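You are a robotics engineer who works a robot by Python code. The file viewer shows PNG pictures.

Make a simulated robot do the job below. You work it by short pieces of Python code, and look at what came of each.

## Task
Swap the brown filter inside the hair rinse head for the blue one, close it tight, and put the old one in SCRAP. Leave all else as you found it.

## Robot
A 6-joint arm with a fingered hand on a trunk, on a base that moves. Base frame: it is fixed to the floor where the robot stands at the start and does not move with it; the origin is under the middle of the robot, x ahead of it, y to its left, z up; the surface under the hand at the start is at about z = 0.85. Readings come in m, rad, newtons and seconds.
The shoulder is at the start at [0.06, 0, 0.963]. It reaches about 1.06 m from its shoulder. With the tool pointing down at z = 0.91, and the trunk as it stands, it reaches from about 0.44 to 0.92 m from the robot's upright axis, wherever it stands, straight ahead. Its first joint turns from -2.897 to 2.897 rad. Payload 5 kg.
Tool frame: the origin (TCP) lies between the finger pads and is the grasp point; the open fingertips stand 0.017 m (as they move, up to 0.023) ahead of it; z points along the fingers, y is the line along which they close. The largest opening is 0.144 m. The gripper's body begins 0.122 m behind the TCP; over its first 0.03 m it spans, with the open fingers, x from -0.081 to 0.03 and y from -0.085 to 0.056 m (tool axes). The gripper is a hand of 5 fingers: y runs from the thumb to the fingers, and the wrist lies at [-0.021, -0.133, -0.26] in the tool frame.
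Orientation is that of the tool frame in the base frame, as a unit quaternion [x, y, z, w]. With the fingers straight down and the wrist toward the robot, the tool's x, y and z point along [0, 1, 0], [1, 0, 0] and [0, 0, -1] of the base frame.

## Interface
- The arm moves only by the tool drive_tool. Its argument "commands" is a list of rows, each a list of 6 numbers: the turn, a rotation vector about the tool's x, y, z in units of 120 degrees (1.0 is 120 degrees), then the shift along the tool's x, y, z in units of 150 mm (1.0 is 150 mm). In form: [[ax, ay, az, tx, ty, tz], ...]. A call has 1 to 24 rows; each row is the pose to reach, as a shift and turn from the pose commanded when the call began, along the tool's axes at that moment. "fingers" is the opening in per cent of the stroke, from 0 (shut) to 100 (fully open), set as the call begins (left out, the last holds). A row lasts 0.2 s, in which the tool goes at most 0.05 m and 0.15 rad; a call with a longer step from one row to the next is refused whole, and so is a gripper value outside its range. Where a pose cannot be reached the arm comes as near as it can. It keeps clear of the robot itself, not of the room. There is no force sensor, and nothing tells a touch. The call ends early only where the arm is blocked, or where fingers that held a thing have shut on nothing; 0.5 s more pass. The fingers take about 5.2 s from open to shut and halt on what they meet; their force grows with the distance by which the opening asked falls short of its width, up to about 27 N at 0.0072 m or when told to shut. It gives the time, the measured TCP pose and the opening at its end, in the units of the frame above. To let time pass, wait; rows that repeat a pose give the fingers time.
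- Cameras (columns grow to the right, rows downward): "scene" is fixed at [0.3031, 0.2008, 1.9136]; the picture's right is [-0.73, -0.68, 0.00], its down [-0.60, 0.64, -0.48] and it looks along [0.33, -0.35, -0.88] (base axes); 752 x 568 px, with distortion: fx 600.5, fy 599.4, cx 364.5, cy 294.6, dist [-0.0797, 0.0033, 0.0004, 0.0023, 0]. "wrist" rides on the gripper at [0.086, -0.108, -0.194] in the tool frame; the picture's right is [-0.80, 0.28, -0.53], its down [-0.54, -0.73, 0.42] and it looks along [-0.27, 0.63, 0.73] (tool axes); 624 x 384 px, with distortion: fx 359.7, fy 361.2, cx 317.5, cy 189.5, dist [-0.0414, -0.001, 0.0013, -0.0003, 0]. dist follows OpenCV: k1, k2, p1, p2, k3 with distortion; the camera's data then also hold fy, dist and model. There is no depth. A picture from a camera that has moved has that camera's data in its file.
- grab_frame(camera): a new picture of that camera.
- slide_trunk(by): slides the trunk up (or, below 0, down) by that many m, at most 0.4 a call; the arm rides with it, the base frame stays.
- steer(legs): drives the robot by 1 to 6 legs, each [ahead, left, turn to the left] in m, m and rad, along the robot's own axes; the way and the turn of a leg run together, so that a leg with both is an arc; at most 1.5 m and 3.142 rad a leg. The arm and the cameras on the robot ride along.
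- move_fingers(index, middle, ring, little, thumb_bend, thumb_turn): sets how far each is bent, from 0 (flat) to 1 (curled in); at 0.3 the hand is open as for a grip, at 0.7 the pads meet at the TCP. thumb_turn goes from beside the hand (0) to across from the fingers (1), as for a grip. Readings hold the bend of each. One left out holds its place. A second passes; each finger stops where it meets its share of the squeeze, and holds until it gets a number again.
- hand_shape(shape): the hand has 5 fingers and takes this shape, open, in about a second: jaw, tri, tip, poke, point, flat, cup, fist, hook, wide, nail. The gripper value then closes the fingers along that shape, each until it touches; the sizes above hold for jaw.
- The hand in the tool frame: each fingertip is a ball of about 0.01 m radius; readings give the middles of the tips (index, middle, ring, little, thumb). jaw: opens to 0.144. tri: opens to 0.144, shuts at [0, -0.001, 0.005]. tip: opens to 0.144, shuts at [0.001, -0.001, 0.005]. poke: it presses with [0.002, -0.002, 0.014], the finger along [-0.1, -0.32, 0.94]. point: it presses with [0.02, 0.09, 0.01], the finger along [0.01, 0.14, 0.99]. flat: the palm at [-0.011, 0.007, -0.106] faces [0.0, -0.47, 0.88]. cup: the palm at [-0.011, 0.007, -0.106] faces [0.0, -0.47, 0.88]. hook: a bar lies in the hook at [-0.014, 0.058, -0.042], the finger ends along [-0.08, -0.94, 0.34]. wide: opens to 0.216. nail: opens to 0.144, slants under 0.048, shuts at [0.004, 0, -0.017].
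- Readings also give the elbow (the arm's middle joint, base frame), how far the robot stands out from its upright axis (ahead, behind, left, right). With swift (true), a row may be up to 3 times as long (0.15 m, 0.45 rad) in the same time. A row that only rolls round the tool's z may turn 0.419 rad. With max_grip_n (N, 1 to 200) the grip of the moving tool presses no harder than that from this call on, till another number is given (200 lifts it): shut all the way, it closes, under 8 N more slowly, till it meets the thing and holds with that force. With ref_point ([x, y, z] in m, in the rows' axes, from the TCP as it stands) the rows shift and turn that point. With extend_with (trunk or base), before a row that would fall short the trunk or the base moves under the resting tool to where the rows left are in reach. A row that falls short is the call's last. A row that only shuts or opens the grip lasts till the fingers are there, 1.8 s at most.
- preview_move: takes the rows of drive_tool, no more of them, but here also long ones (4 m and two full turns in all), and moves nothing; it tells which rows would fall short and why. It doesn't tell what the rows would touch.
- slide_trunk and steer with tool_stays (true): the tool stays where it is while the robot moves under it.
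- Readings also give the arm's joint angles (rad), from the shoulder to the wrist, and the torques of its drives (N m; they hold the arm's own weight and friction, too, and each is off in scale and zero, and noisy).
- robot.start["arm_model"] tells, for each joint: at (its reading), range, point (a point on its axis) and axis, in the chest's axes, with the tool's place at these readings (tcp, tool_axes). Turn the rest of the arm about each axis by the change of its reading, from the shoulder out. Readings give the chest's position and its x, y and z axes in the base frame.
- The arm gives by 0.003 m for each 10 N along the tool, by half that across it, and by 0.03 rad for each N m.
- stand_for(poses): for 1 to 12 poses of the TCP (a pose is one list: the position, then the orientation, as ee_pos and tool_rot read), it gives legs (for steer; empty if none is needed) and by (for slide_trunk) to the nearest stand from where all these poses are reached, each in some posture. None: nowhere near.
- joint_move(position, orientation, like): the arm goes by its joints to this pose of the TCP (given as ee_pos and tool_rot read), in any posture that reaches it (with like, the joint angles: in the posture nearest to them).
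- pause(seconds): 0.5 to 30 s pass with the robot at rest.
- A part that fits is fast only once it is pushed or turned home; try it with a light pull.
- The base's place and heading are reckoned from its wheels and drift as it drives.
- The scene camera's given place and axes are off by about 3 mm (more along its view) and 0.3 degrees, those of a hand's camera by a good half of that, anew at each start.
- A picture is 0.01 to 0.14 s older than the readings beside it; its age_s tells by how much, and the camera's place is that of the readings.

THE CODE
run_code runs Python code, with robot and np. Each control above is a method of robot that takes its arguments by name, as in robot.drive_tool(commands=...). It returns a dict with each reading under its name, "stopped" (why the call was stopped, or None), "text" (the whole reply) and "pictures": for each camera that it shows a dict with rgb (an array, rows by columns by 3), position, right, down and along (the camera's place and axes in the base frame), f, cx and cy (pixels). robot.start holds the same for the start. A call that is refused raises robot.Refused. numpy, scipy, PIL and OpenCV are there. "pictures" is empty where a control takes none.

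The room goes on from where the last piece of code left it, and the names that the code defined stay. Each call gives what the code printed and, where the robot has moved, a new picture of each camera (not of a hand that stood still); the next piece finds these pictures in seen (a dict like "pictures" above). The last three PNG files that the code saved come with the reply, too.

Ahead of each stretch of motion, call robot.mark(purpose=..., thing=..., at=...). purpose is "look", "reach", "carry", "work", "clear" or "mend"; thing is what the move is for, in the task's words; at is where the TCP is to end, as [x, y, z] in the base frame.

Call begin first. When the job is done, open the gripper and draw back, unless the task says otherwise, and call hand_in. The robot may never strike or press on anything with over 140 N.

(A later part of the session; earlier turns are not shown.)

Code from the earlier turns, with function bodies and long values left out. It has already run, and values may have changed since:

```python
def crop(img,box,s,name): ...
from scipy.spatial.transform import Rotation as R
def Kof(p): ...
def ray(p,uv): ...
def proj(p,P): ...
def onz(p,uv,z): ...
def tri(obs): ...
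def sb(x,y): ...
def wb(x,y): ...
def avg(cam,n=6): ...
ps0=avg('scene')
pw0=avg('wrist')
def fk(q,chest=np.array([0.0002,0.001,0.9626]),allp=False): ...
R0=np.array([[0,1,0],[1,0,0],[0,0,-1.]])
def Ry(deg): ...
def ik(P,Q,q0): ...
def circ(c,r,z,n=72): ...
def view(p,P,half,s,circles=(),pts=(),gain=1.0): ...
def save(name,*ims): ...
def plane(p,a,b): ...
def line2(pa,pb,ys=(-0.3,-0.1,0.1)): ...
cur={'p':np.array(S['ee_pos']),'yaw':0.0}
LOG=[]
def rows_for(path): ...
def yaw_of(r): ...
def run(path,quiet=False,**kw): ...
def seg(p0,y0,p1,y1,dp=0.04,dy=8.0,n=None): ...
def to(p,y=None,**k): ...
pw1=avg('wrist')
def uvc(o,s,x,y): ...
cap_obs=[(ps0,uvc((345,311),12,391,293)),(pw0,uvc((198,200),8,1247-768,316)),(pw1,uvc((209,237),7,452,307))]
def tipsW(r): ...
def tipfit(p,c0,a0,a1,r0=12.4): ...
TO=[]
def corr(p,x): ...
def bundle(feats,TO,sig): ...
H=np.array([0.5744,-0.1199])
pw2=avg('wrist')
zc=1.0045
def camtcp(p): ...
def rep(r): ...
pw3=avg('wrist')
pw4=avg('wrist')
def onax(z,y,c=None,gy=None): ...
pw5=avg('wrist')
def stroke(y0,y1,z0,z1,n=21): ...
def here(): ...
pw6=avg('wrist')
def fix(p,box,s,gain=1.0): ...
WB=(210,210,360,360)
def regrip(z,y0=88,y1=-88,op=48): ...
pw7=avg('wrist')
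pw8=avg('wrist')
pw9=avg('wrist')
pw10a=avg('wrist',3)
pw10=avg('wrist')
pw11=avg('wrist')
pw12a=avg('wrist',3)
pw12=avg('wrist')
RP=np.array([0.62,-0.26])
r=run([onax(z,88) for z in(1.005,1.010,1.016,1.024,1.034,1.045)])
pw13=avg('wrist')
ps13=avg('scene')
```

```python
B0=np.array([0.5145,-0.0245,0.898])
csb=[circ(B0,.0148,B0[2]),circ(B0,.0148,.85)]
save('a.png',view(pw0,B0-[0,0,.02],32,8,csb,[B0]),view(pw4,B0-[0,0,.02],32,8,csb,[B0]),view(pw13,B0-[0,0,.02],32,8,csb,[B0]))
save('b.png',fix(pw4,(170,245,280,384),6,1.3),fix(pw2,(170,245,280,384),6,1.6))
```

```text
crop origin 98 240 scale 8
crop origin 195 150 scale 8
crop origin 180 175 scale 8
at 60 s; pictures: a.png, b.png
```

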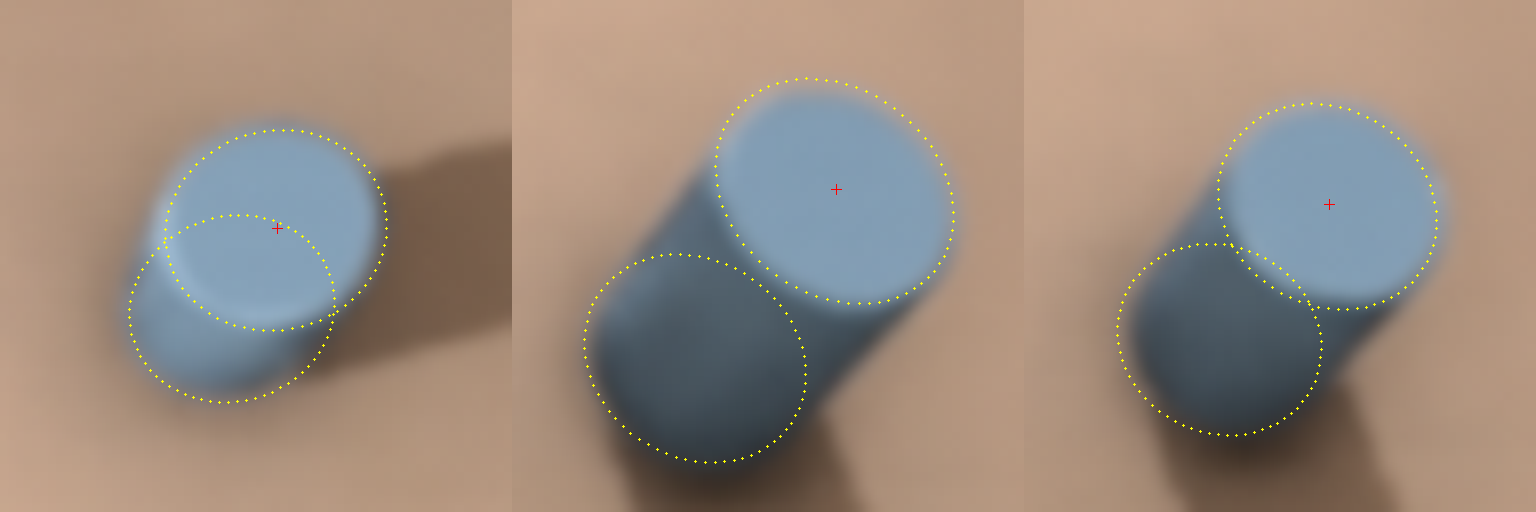

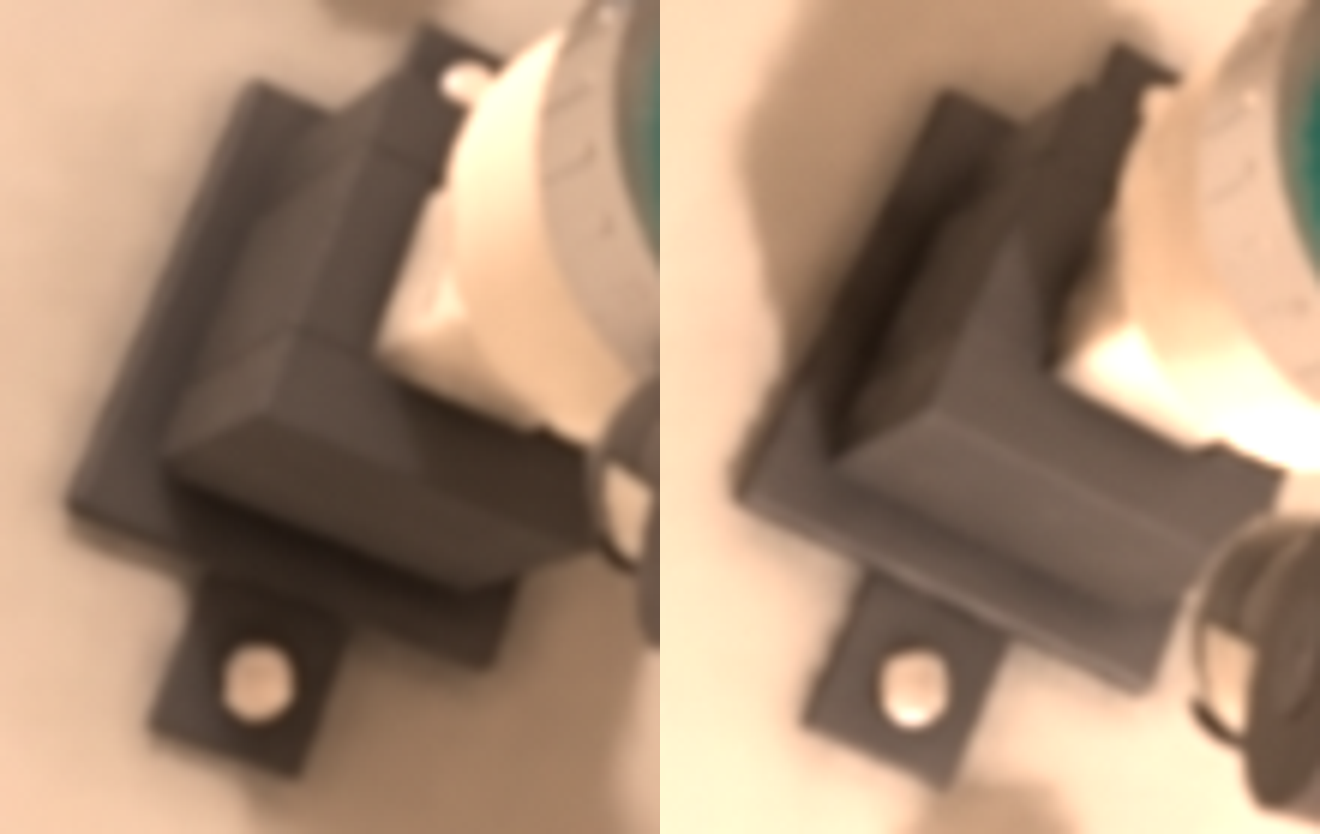

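```python
def blob(p,P,rad,fn):
    u=proj(p,P)[0];g=fn(np.asarray(p['rgb'],float));yy,xx=np.mgrid[:g.shape[0],:g.shape[1]]
    for it in range(5):
        m=(xx-u[0])**2+(yy-u[1])**2<rad**2;v=g[m];th=(np.percentile(v,95)+np.percentile(v,10))/2;w=np.clip((v-th)/(np.percentile(v,95)-th)*3+.5,0,1)
        u=np.array([(xx[m]*w).sum(),(yy[m]*w).sum()])/w.sum()
    return u
SL=[0.5718,-0.0723,0.8545];SR=[0.576,-0.167,0.8545]
gray=lambda a:a.mean(2)
fL=[(p,blob(p,SL,8,gray)) for p in(pw1,pw2,pw3,pw5,pw7,pw9,pw11,pw10a,pw12a)]+[(pw0,blob(pw0,SL,6.5,gray)),(ps0,sb(322,700))]
fR=[(p,blob(p,SR,8,gray)) for p in(pw4,pw6,pw8,pw10,pw12,pw13)]+[(pw0,blob(pw0,SR,6.5,gray))]
bl=lambda a:2*a[...,2]-a[...,0]
fB=[(p,blob(p,B0,20,bl)) for p in(pw4,pw6,pw8,pw10,pw12,pw13)]+[(pw0,wb(250,468)),(ps0,sb(356,958))]
def w4(x,y): return uvc((170,245),6,x,y)
fL.append((pw4,w4(470,80)))
c1=[(ps0,sb(471,755)),(pw0,wb(548,574)),(pw1,uvc((158,250),8,530,901)),(pw2,w4(1143-660,700))]
c2=[(pw4,w4(62,510)),(pw0,wb(815,701))]
F=[fL,fR,fB,cap_obs+[(pw2,uvc((212,177),6,669,517))],c1,c2]
for T in ([],[(p,P,uv) for p,P,uv in TO[:1]]):
    s=bundle(F,T,[1,1,1,1,1.3,1.3]);print(s.x[:12]);print(s.x[12:].reshape(-1,3),s.cost,len(s.fun))
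```

```text
[ 0.0001  0.0004 -0.      0.0006 -0.0014  0.0007 -0.0005  0.0001 -0.0002
 -0.0009 -0.0018  0.0004]
[[ 0.5715 -0.0713  0.8505]
 [ 0.577  -0.1675  0.8528]
 [ 0.5149 -0.0226  0.8936]
 [ 0.5746 -0.12    1.0032]
 [ 0.5383 -0.0867  0.8485]
 [ 0.5422 -0.1566  0.846 ]] 20.394511866931268 86
[ 0.0019  0.0001 -0.0002  0.0016 -0.0015  0.0022 -0.0005 -0.0002  0.
  0.0003 -0.0017  0.0006]
[[ 0.5715 -0.0717  0.8549]
 [ 0.5768 -0.1672  0.8577]
 [ 0.5157 -0.0232  0.8972]
 [ 0.5743 -0.12    1.0064]
 [ 0.5385 -0.087   0.8528]
 [ 0.5424 -0.1564  0.8508]] 22.592619899913103 88
at 60 s; pictures: none, as the robot has not moved
```

```python
def curve(wps,y1=None,v=0.035,rad=0.04,vend=0.010,vstart=None,yspan=(0,0.85)):
    P=[cur['p'].copy()]+[np.array(w,float) for w in wps];pts=[P[0]]
    for i in range(1,len(P)-1):
        a=P[i-1]-P[i];b=P[i+1]-P[i];la=np.linalg.norm(a);lb=np.linalg.norm(b)
        A=P[i]+a/la*min(rad,la/2);B=P[i]+b/lb*min(rad,lb/2)
        pts+=[(1-t)**2*A+2*t*(1-t)*P[i]+t*t*B for t in np.linspace(0,1,15)]
    pts.append(P[-1]);pts=np.array(pts);s=np.r_[0,np.cumsum(np.linalg.norm(np.diff(pts,axis=0),axis=1))];L=s[-1]
    y0=cur['yaw'];y1=y0 if y1 is None else y1
    if y1!=y0: v=min(v,8.2*L*(yspan[1]-yspan[0])/abs(y1-y0))
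    ss=[L]
    while ss[-1]>1e-6:
        st=min(v,vend+0.45*(L-ss[-1]))
        if vstart: st=min(st,vstart+0.3*ss[-1])
        ss.append(ss[-1]-st)
    ss=np.array(ss[::-1]);ss=(ss-ss[0])*L/(L-ss[0])
    return [(np.array([np.interp(x,s,pts[:,k]) for k in range(3)]),y0+(y1-y0)*float(np.clip((x/L-yspan[0])/(yspan[1]-yspan[0]),0,1))) for x in ss[1:]]
path=curve([[*RP,1.045],[*RP,0.866]],62,rad=.06,vend=.005)
print(len(path),robot.preview_move(commands=rows_for(path))['text'])
r=run(path)
pw14=avg('wrist');ps14=avg('scene');r14=r
save('a.png',fix(pw14,(220,190,380,370),5,1.1),view(ps14,[*RP,.87],45,8,gain=1.4))
```

```text
13 every row is in reach
fingertips at the last pose, as now bent (base frame): [[0.622, -0.228, 0.859], [0.645, -0.24, 0.86], [0.649, -0.282, 0.958], [0.663, -0.292, 0.965], [0.6, -0.293, 0.861]]
t 62.4 stop None pos [0.6189, -0.2596, 0.8673] fk [ 0.621  -0.2593  0.8674] cmd [ 0.62  -0.26   0.866] 62.0 yaw/tilt [61.76  0.11  0.03] fkyaw [61.91  0.05 -0.03] gap 0.042
  tips [[0.0124, 0.0291, 0.0058], [-0.0128, 0.0296, 0.0058], [0.0008, -0.0378, 0.0039]] bend [0.59, 0.59, 1.0, 1.0, 0.55, 1.0]
  tq [0.39, -39.58, -0.3, -17.7, 1.48, 2.05, 0.04] q [0.644, 0.641, 0.0, 1.257, 0.138, 1.679, -2.398]
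crop origin 361 257 scale 8
at 62 s; pictures: scene, wrist, a.png
```

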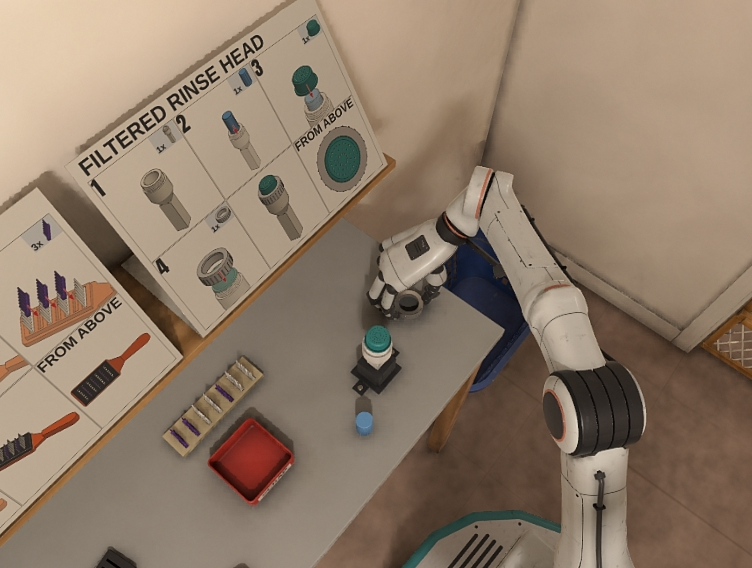

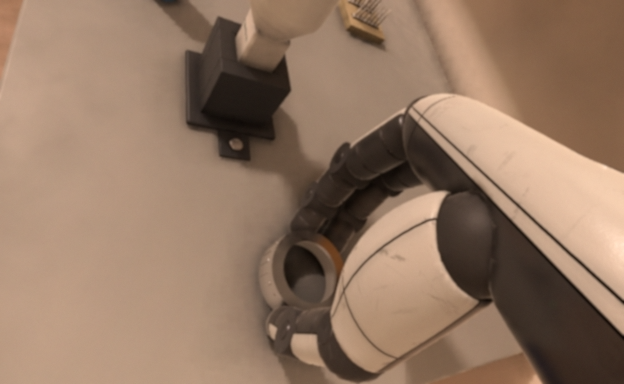

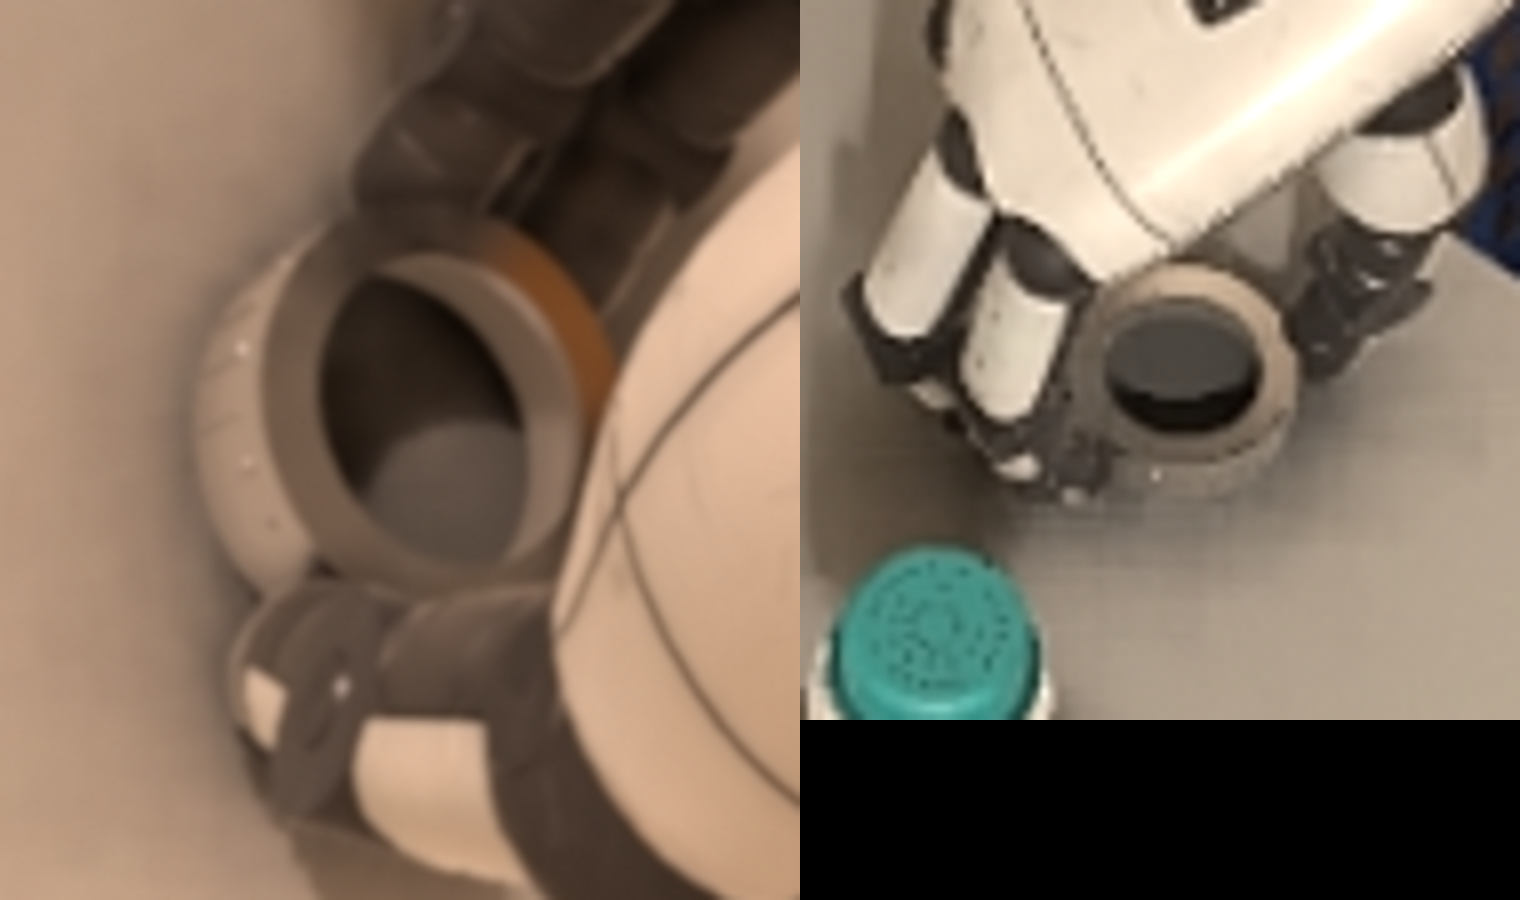

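```python
robot.mark(purpose='clear',thing='ring of the rinse head',at=[*RP,0.866])
r=run(here(),fingers=47)
pw15=avg('wrist');r15=r
robot.mark(purpose='reach',thing='green spray cap of the rinse head',at=[*H,1.0005])
gp=onax(1.0005,62)[0]
path=curve([[*RP,1.055],[*gp[:2],1.055],gp],62,rad=.04,v=.04,vend=.01,vstart=.02)
print(len(path))
r=run(path,fingers=44) if False else run(path)
pw16=avg('wrist');ps16=avg('scene');r16=r
save('a.png',fix(pw14,WB,5,1.3),fix(pw15,WB,5,1.3))
cs=[circ(H,.0192,zc-.002),circ(H,.021,.987),circ(H,.023,.984)]
save('b.png',view(pw16,[*H,.99],75,5,cs,[[*H,zc]]+list(tipsW(r)),gain=1.2),view(ps16,[*H,.98],45,8,gain=1.4))
```

```text
t 63.9 stop None pos [0.6185, -0.2603, 0.8663] fk [ 0.6201 -0.2608  0.8671] cmd [ 0.62  -0.26   0.866] 62.0 yaw/tilt [61.98  0.17 -0.19] fkyaw [61.84  0.11 -0.11] gap 0.0737
  tips [[0.0123, 0.0462, 0.0045], [-0.0124, 0.0479, 0.005], [0.0005, -0.045, 0.0033]] bend [0.49, 0.49, 0.95, 0.96, 0.5, 1.0]
  tq [-0.99, -38.82, -0.59, -18.65, 1.55, 1.99, 0.12] q [0.646, 0.641, 0.0, 1.257, 0.136, 1.679, -2.398]
12
t 64.5 stop stopped in row 2: the held thing left the tool; the commanded pose is now the measured one pos [0.6198, -0.2606, 0.8885] fk [ 0.6208 -0.2597  0.8885] cmd [ 0.5751 -0.1186  1.0005] 62.0 yaw/tilt [61.98  0.03 -0.11] fkyaw [61.91  0.02 -0.19] gap 0.0691
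  tips [[0.013, 0.045, 0.0063], [-0.0125, 0.0455, 0.0056], [0.0003, -0.0501, 0.0032]] bend [0.51, 0.51, 0.96, 0.96, 0.51, 1.0]
  tq [0.02, -40.63, -0.48, -20.04, 1.57, 2.28, 0.08] q [0.644, 0.625, 0.0, 1.229, 0.113, 1.723, -2.391]
clock: 64.5
ee_pos: [0.6198, -0.2606, 0.8885]
tool_rot: [0.242, 0.97, -0.001, 0.0]
finger_gap: 0.0691
shape: tri
bend: [0.51, 0.51, 0.96, 0.96, 0.51, 1.0]
fingertips: [[0.013, 0.045, 0.0063], [-0.0125, 0.0455, 0.0056], [-0.0347, -0.0101, -0.0802], [-0.0522, -0.0111, -0.0871], [0.0003, -0.0501, 0.0032]]
joint angles: [0.644, 0.625, 0.0, 1.229, 0.113, 1.723, -2.391]
joint torques: [0.02, -40.63, -0.48, -20.04, 1.57, 2.28, 0.08]
elbow: [0.2518, -0.1431, 1.229]
joints allow a turn about the tool's z of: [1.396, -0.524]
trunk travel left (down, up): [-0.372, 0.218]
robot x, y, heading: [0.0011, -0.0034, 0.0]
stands out: [0.713, 0.319, 0.319, 0.453]
chest position: [0.0026, 0.0001, 0.9619]
chest axes: [[1.0, 0.0, -0.001], [0.0, 1.0, 0.0006], [0.001, -0.0006, 1.0]]
stopped in row 2: the held thing left the tool; the commanded pose is now the measured one
crop origin 231 -116 scale 5
crop origin 331 296 scale 8
at 64 s; pictures: scene, wrist, a.png, b.png
```

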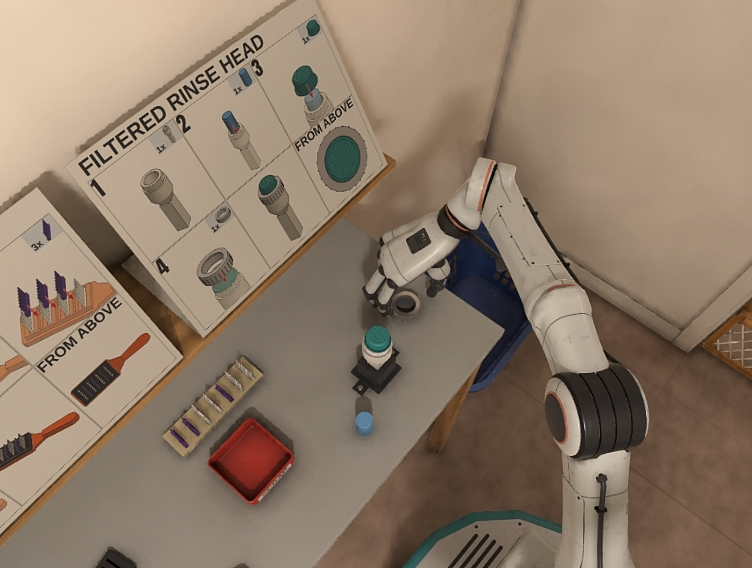

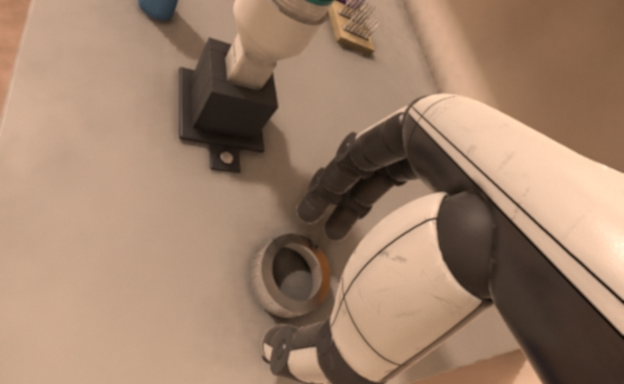

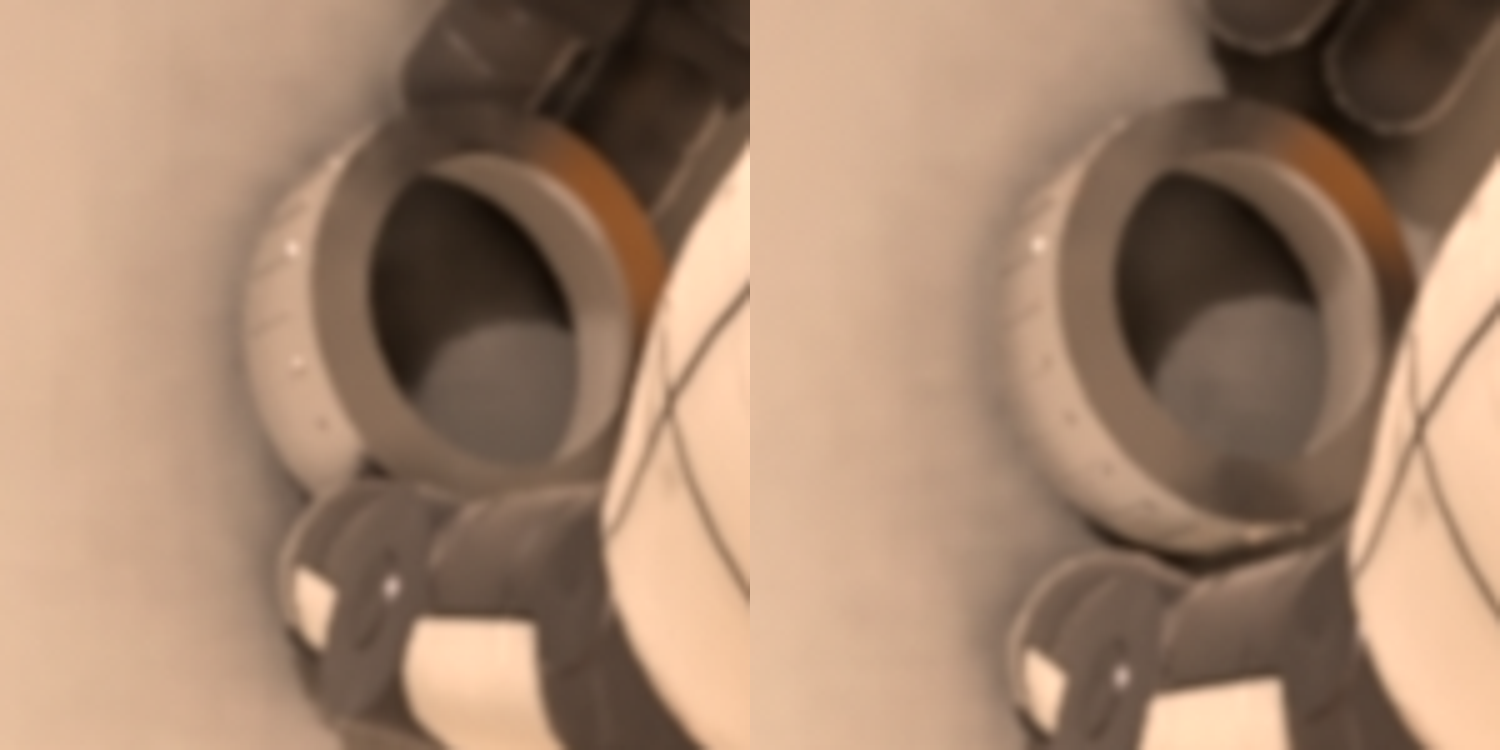

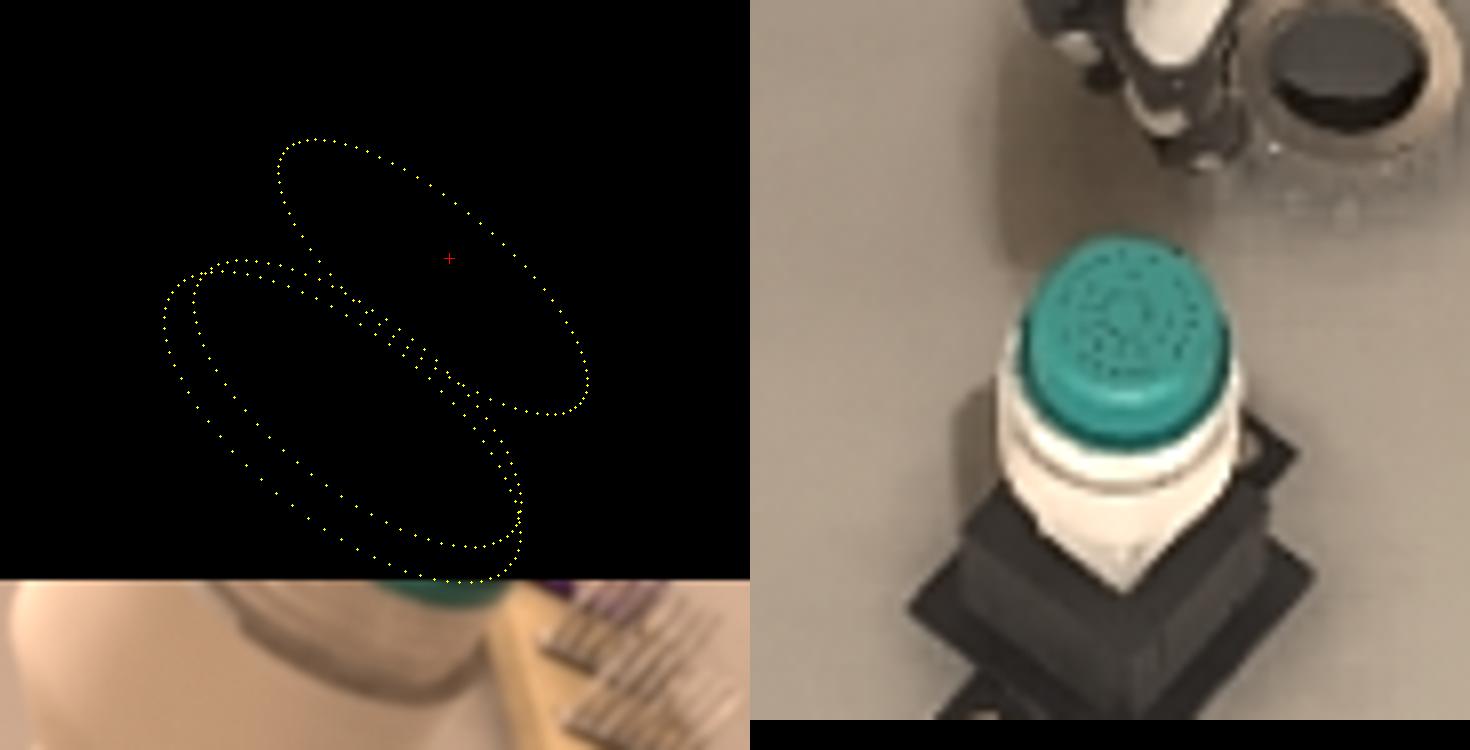

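```python
def resync(r):
    P,Q=fk(r['joint angles'],np.array(r['chest position']))
    cur['p']=(P+np.array(r['ee_pos']))/2;cur['yaw']=float((yaw_of(r)[0]+R.from_matrix(Q@R0.T).as_euler('zyx',degrees=True)[0])/2)
resync(r)
class Halt(Exception): pass
def run(path,quiet=False,**kw):
    r=robot.drive_tool(commands=rows_for(path),**kw)
    cur['p']=np.array(path[-1][0],float);cur['yaw']=float(path[-1][1]);LOG.append(r)
    if not quiet or r['stopped']: rep(r)
    if r['stopped']:
        resync(r);raise Halt(r['stopped'])
    return r
gp=onax(0.999,62)[0]
path=curve([[*RP,1.055],[*gp[:2],1.055],gp],62,rad=.04,v=.04,vend=.01)
r=run(path,fingers=43)
pw17=avg('wrist');ps17=avg('scene');r17=r
cs=[circ(H,.0192,zc-.002),circ(H,.022,.981),circ(H,.0235,.981)]
save('b.png',view(pw17,[*H,.99],75,5,cs,[[*H,zc]]+list(tipsW(r)),gain=1.2),view(ps17,[*H,.98],45,8,gain=1.4))
```

```text
t 67.2 stop None pos [0.5737, -0.1166, 0.9988] fk [ 0.5753 -0.1171  0.9989] cmd [ 0.5751 -0.1186  0.999 ] 62.0 yaw/tilt [61.98  0.14 -0.08] fkyaw [61.87  0.05 -0.17] gap 0.0606
  tips [[0.0125, 0.0414, 0.0057], [-0.0115, 0.0408, 0.0064], [0.0001, -0.0412, 0.0044]] bend [0.53, 0.53, 0.95, 0.96, 0.54, 1.0]
  tq [0.37, -31.31, -0.47, -20.62, 1.66, 1.81, 0.0] q [0.48, 0.23, 0.0, 1.529, 0.136, 1.696, -2.192]
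crop origin 230 200 scale 5
crop origin 331 296 scale 8
at 67 s; pictures: scene, wrist, b.png
```

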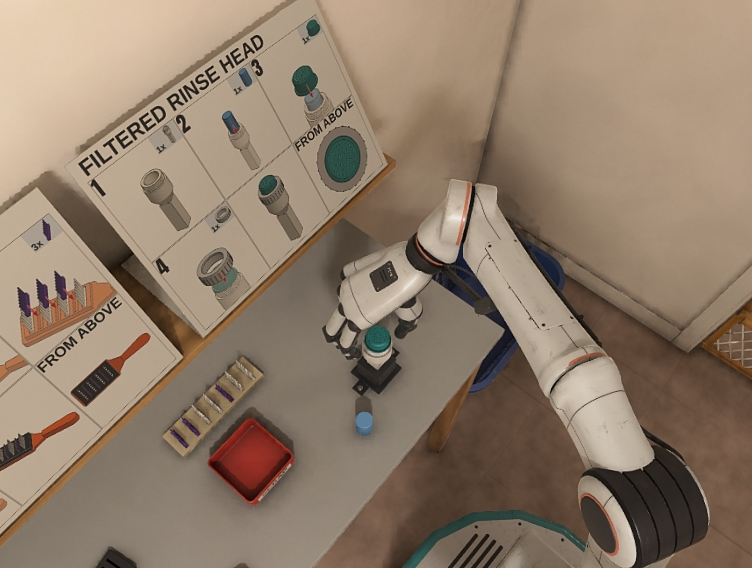

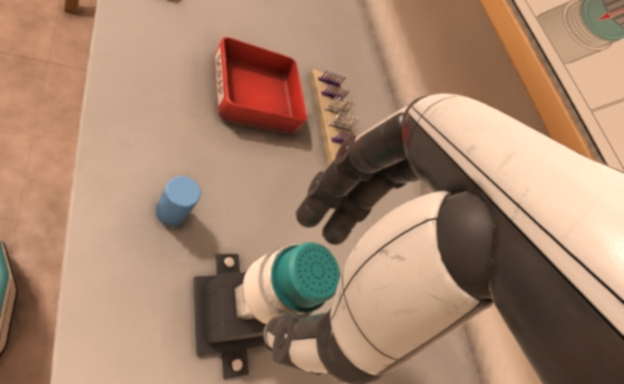

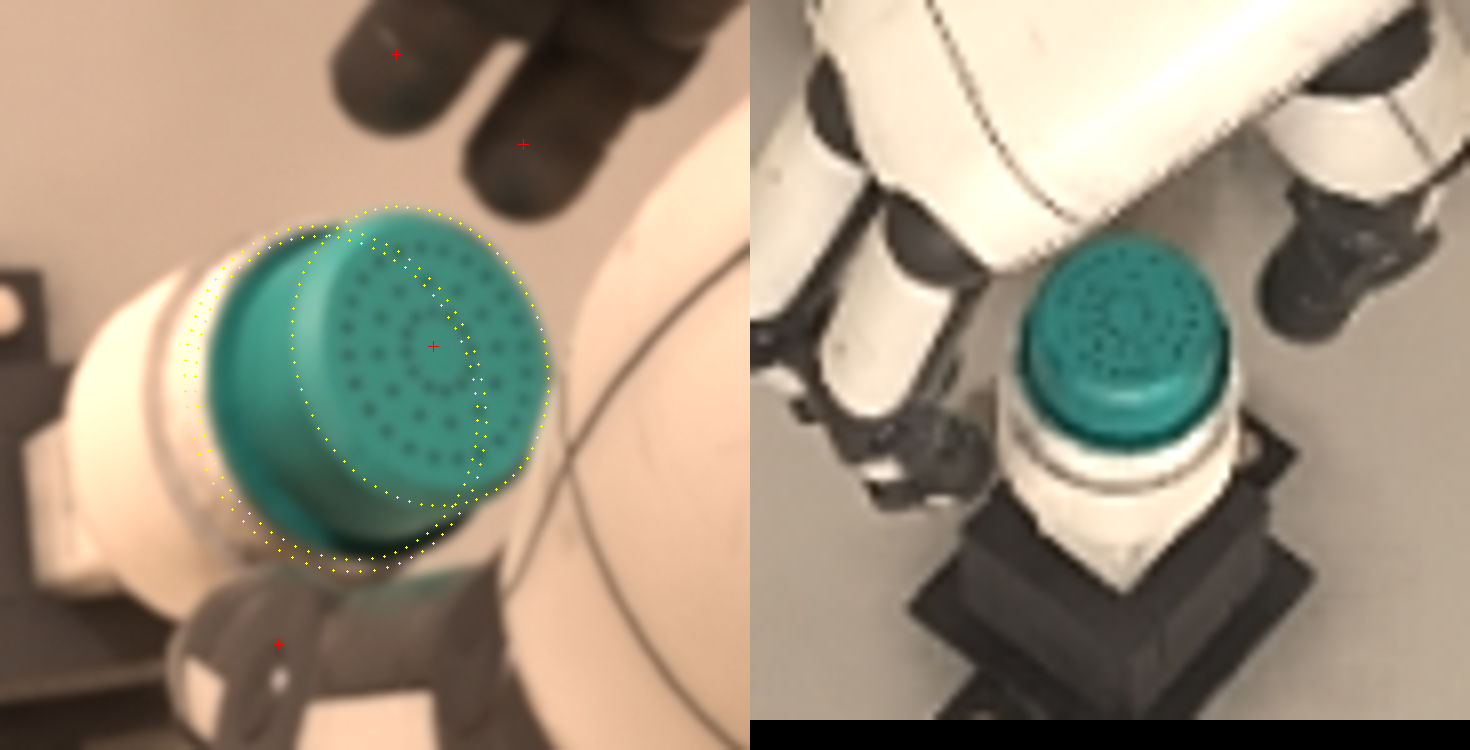

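```python
cur['p']=cur['p']+[-0.0002,0.0014,0]
gp=onax(0.999,62,gy=.001)[0]
r=run([(gp,62)]*4,fingers=0,max_grip_n=12)
pw18=avg('wrist');r18=r
CP=np.array([0.515,-0.25])
robot.mark(purpose='carry',thing='green spray cap of the rinse head',at=[*CP,0.867])
r=run([(gp+[0,0,d],62) for d in(.004,.010,.018,.028,.040,.052)])
pw19=avg('wrist');ps19=avg('scene');r19=r
save('a.png',fix(pw18,WB,5,1.1),fix(pw19,WB,5,1.1))
save('b.png',view(ps19,[*H,1.0],45,8,gain=1.4))
```

```text
t 68.5 stop None pos [0.5745, -0.1185, 0.9984] fk [ 0.5761 -0.1185  0.9998] cmd [ 0.5749 -0.119   0.999 ] 62.0 yaw/tilt [61.98  0.14 -0.08] fkyaw [61.97  0.01 -0.12] gap 0.0377
  tips [[0.0115, 0.0272, 0.0048], [-0.0118, 0.0275, 0.0047], [0.0009, -0.0283, 0.0028]] bend [0.61, 0.61, 0.95, 0.96, 0.59, 1.0]
  tq [0.33, -30.24, 0.03, -20.39, 1.65, 1.66, 0.01] q [0.482, 0.234, 0.0, 1.522, 0.134, 1.702, -2.196]
t 70.2 stop None pos [0.5749, -0.1199, 1.0501] fk [ 0.5752 -0.1196  1.0509] cmd [ 0.5749 -0.119   1.051 ] 62.0 yaw/tilt [61.98  0.17 -0.19] fkyaw [61.87  0.09 -0.03] gap 0.0301
  tips [[0.0124, 0.0251, 0.0052], [-0.0121, 0.026, 0.0062], [-0.0001, -0.027, 0.0042]] bend [0.62, 0.61, 1.0, 1.0, 0.62, 1.0]
  tq [-0.1, -31.22, -0.24, -21.2, 1.79, 1.86, 0.13] q [0.485, 0.23, 0.0, 1.403, 0.065, 1.838, -2.183]
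crop origin 331 291 scale 8
at 70 s; pictures: scene, wrist, a.png, b.png
```

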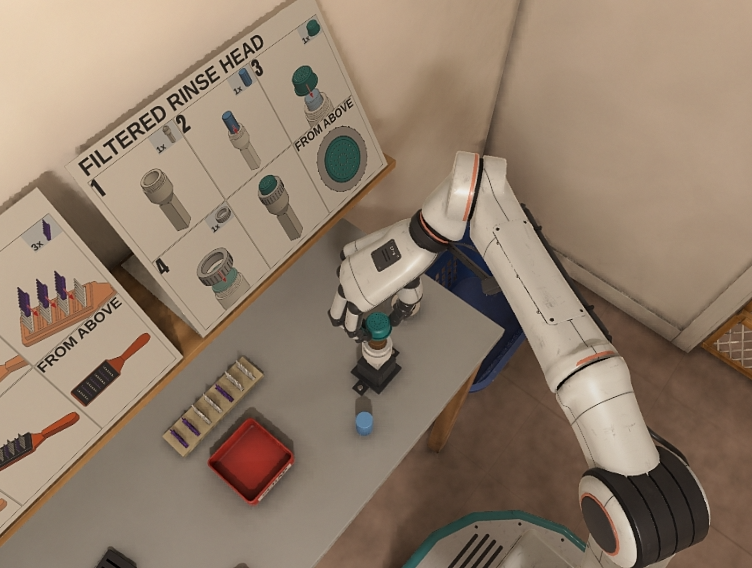

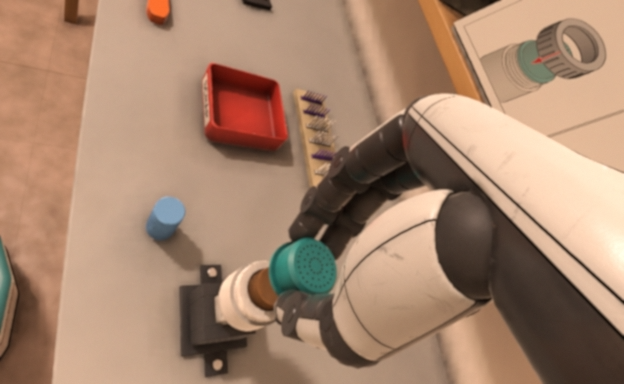

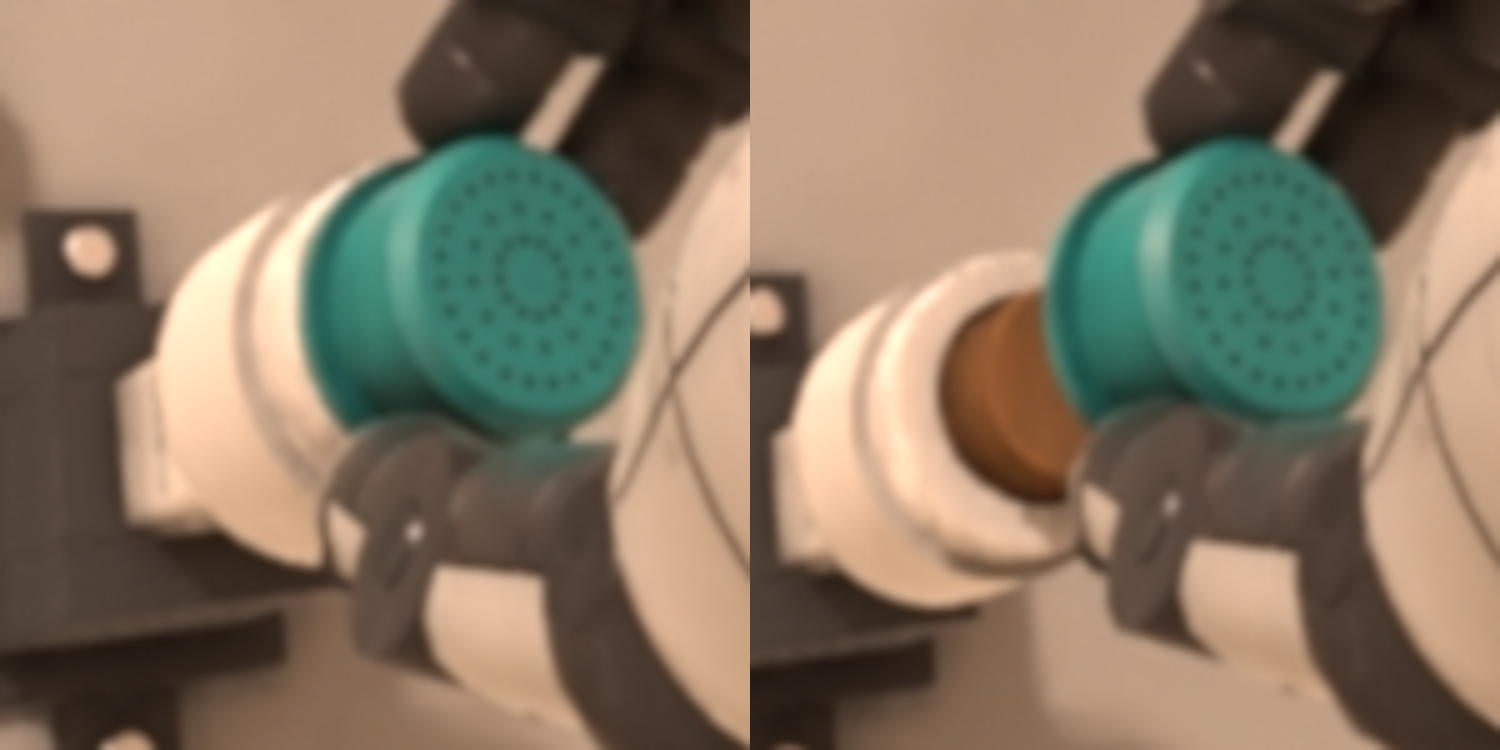

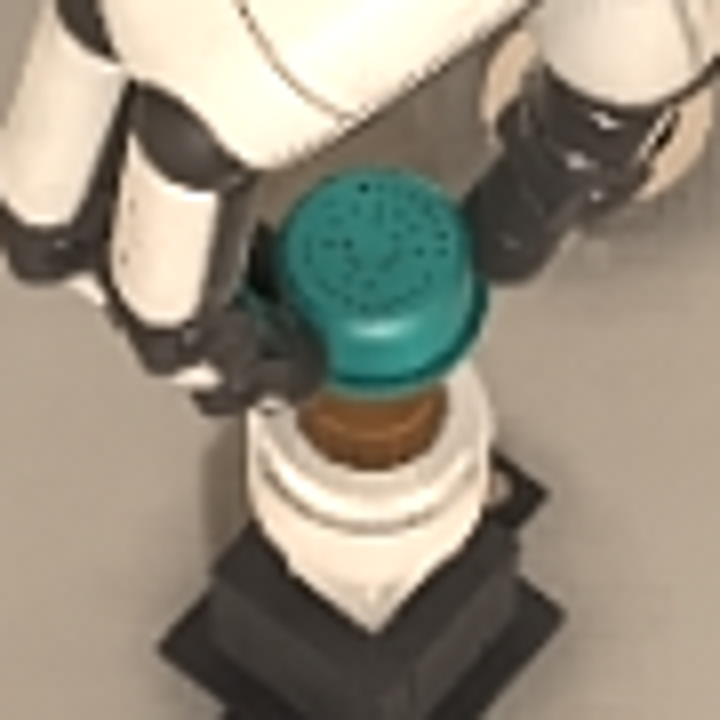

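```python
path=curve([[*CP,1.051],[*CP,0.8675]],62,rad=.05,vend=.005)
print(len(path),robot.preview_move(commands=rows_for(path))['text'])
r=run(path)
pw20=avg('wrist');ps20=avg('scene');r20=r
save('a.png',fix(pw19,WB,5,1.1),fix(pw20,WB,5,1.2))
s=bundle(F,[],[1,1,1,1,1.3,1.3])
# scene offset so that the first cap-top position projects where it was seen
dsc=np.array(cap_obs[0][1])-proj(ps0,[*H,zc])[0];print(dsc)
def sc_(p):
    q=dict(p);q['cx']=p['cx']+dsc[0];q['cy']=p['cy']+dsc[1];return q
csf=[circ(H,.015,.998),circ(H,.015,.9825),circ(H,.0235,.9825)]
save('b.png',view(sc_(ps20),[*H,.98],30,12,csf,gain=1.2),view(sc_(ps20),[*H,.98],30,12,gain=1.2))
```

```text
13 every row is in reach
fingertips at the last pose, as now bent (base frame): [[0.516, -0.224, 0.862], [0.538, -0.234, 0.861], [0.544, -0.273, 0.96], [0.558, -0.283, 0.967], [0.502, -0.275, 0.863]]
t 73.2 stop None pos [0.5133, -0.2507, 0.8672] fk [ 0.5156 -0.2511  0.8681] cmd [ 0.515  -0.25    0.8675] 62.0 yaw/tilt [61.98  0.14 -0.08] fkyaw [61.87  0.09 -0.13] gap 0.0318
  tips [[0.0124, 0.0251, 0.0052], [-0.0134, 0.0264, 0.0061], [-0.0001, -0.027, 0.0042]] bend [0.62, 0.61, 1.0, 1.0, 0.61, 1.0]
  tq [-0.83, -33.9, -0.37, -17.95, 1.47, 2.26, 0.09] q [0.745, 0.394, 0.0, 1.632, 0.154, 1.616, -2.525]
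[ 1.2111 -0.1137]
crop origin 347 311 scale 12
crop origin 347 311 scale 12
at 73 s; pictures: scene, wrist, a.png, b.png
```

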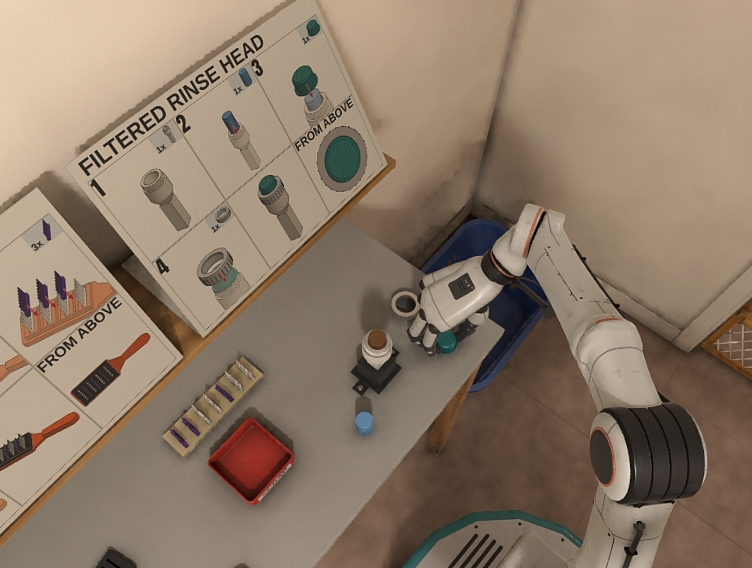

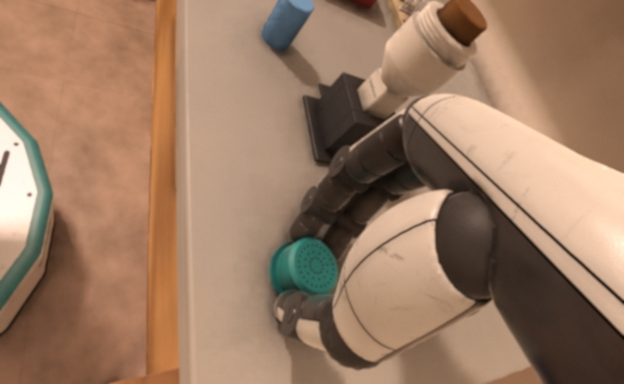

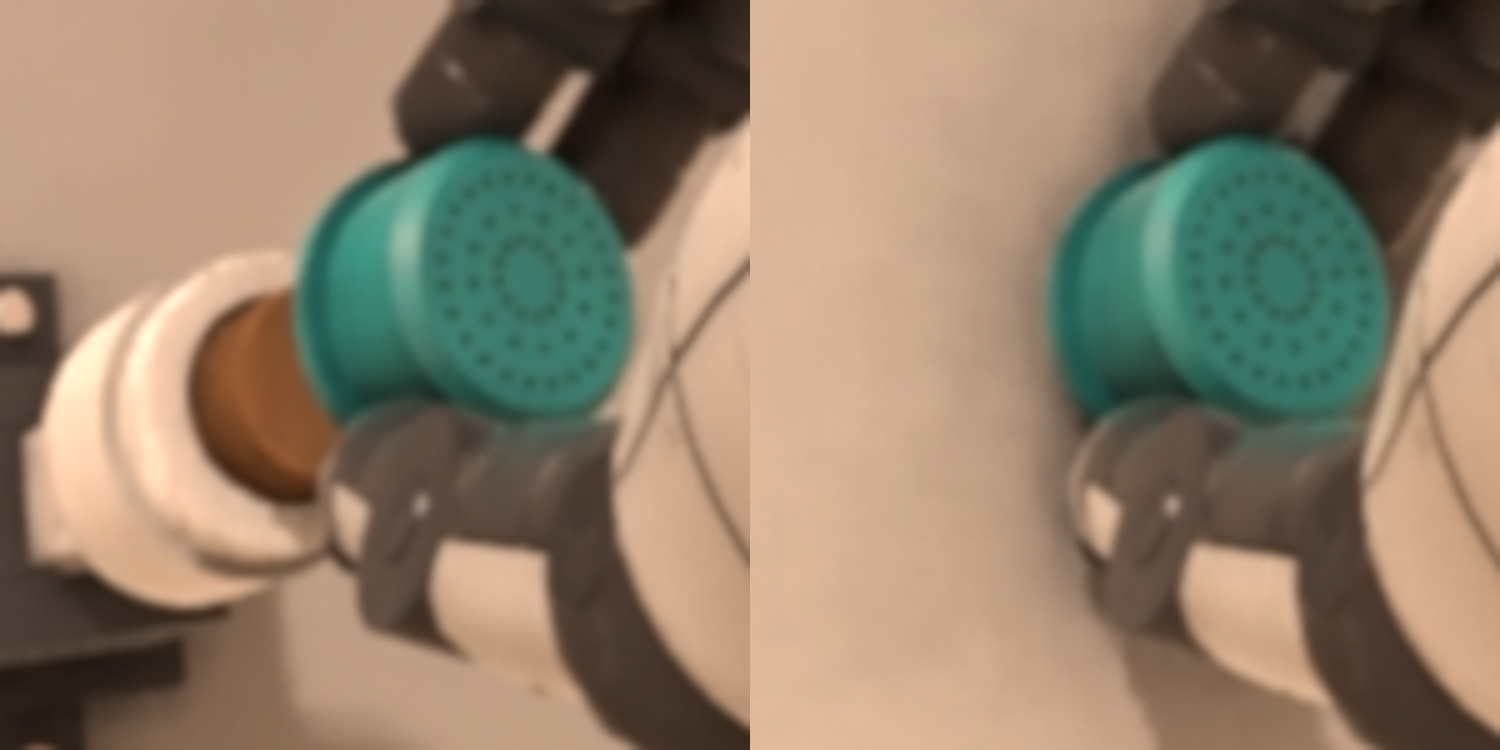

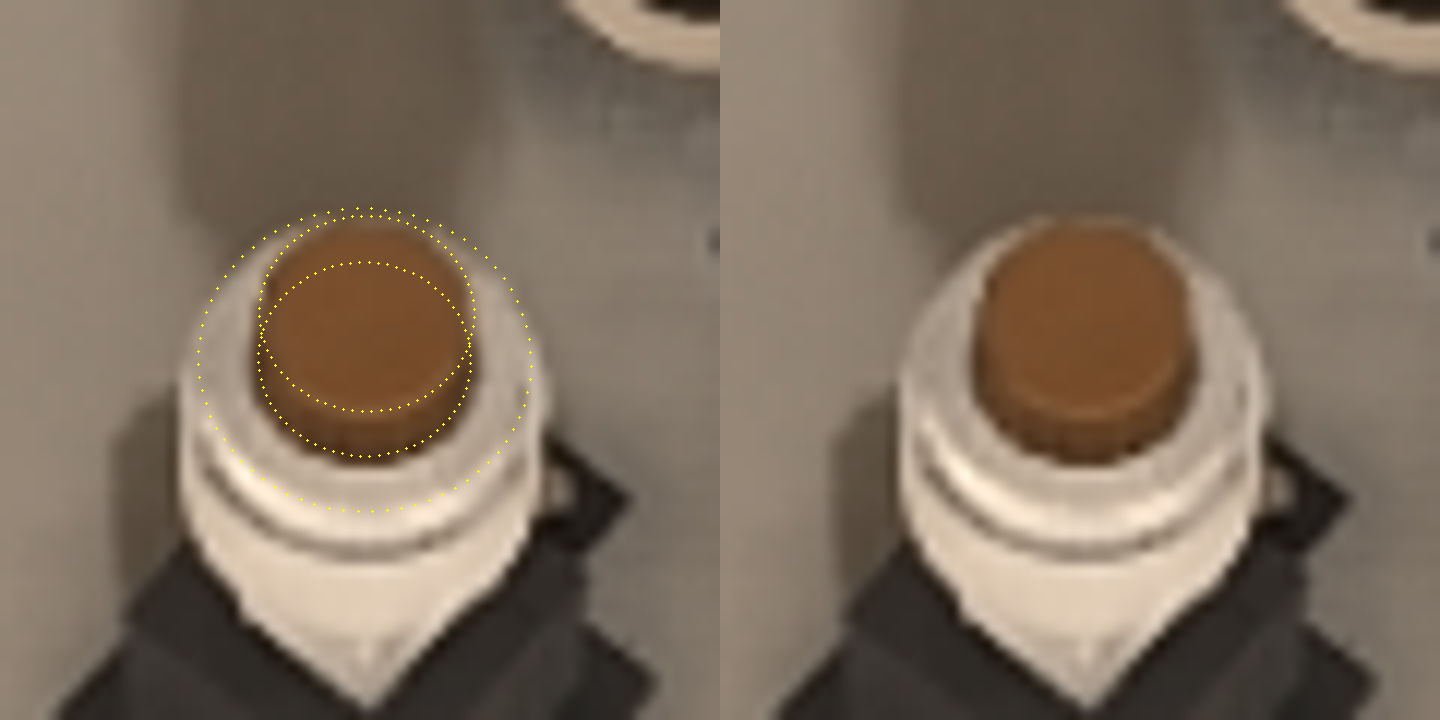

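```python
save('a.png',view(pw20,[*H,.975],50,7,csf,gain=1.3),view(pw20,[*H,.975],50,7,gain=1.3))
save('b.png',view(pw19,[*H,.985],50,7,csf,gain=1.),view(pw20,[.5152,-.023,.87],40,8,[circ([.5152,-.023],.015,.897),circ([.5152,-.023],.015,.85)],gain=1.3))
```

```text
crop origin 394 -15 scale 7
crop origin 394 -15 scale 7
crop origin 218 238 scale 7
crop origin 244 -19 scale 8
at 73 s; pictures: a.png, b.png
```

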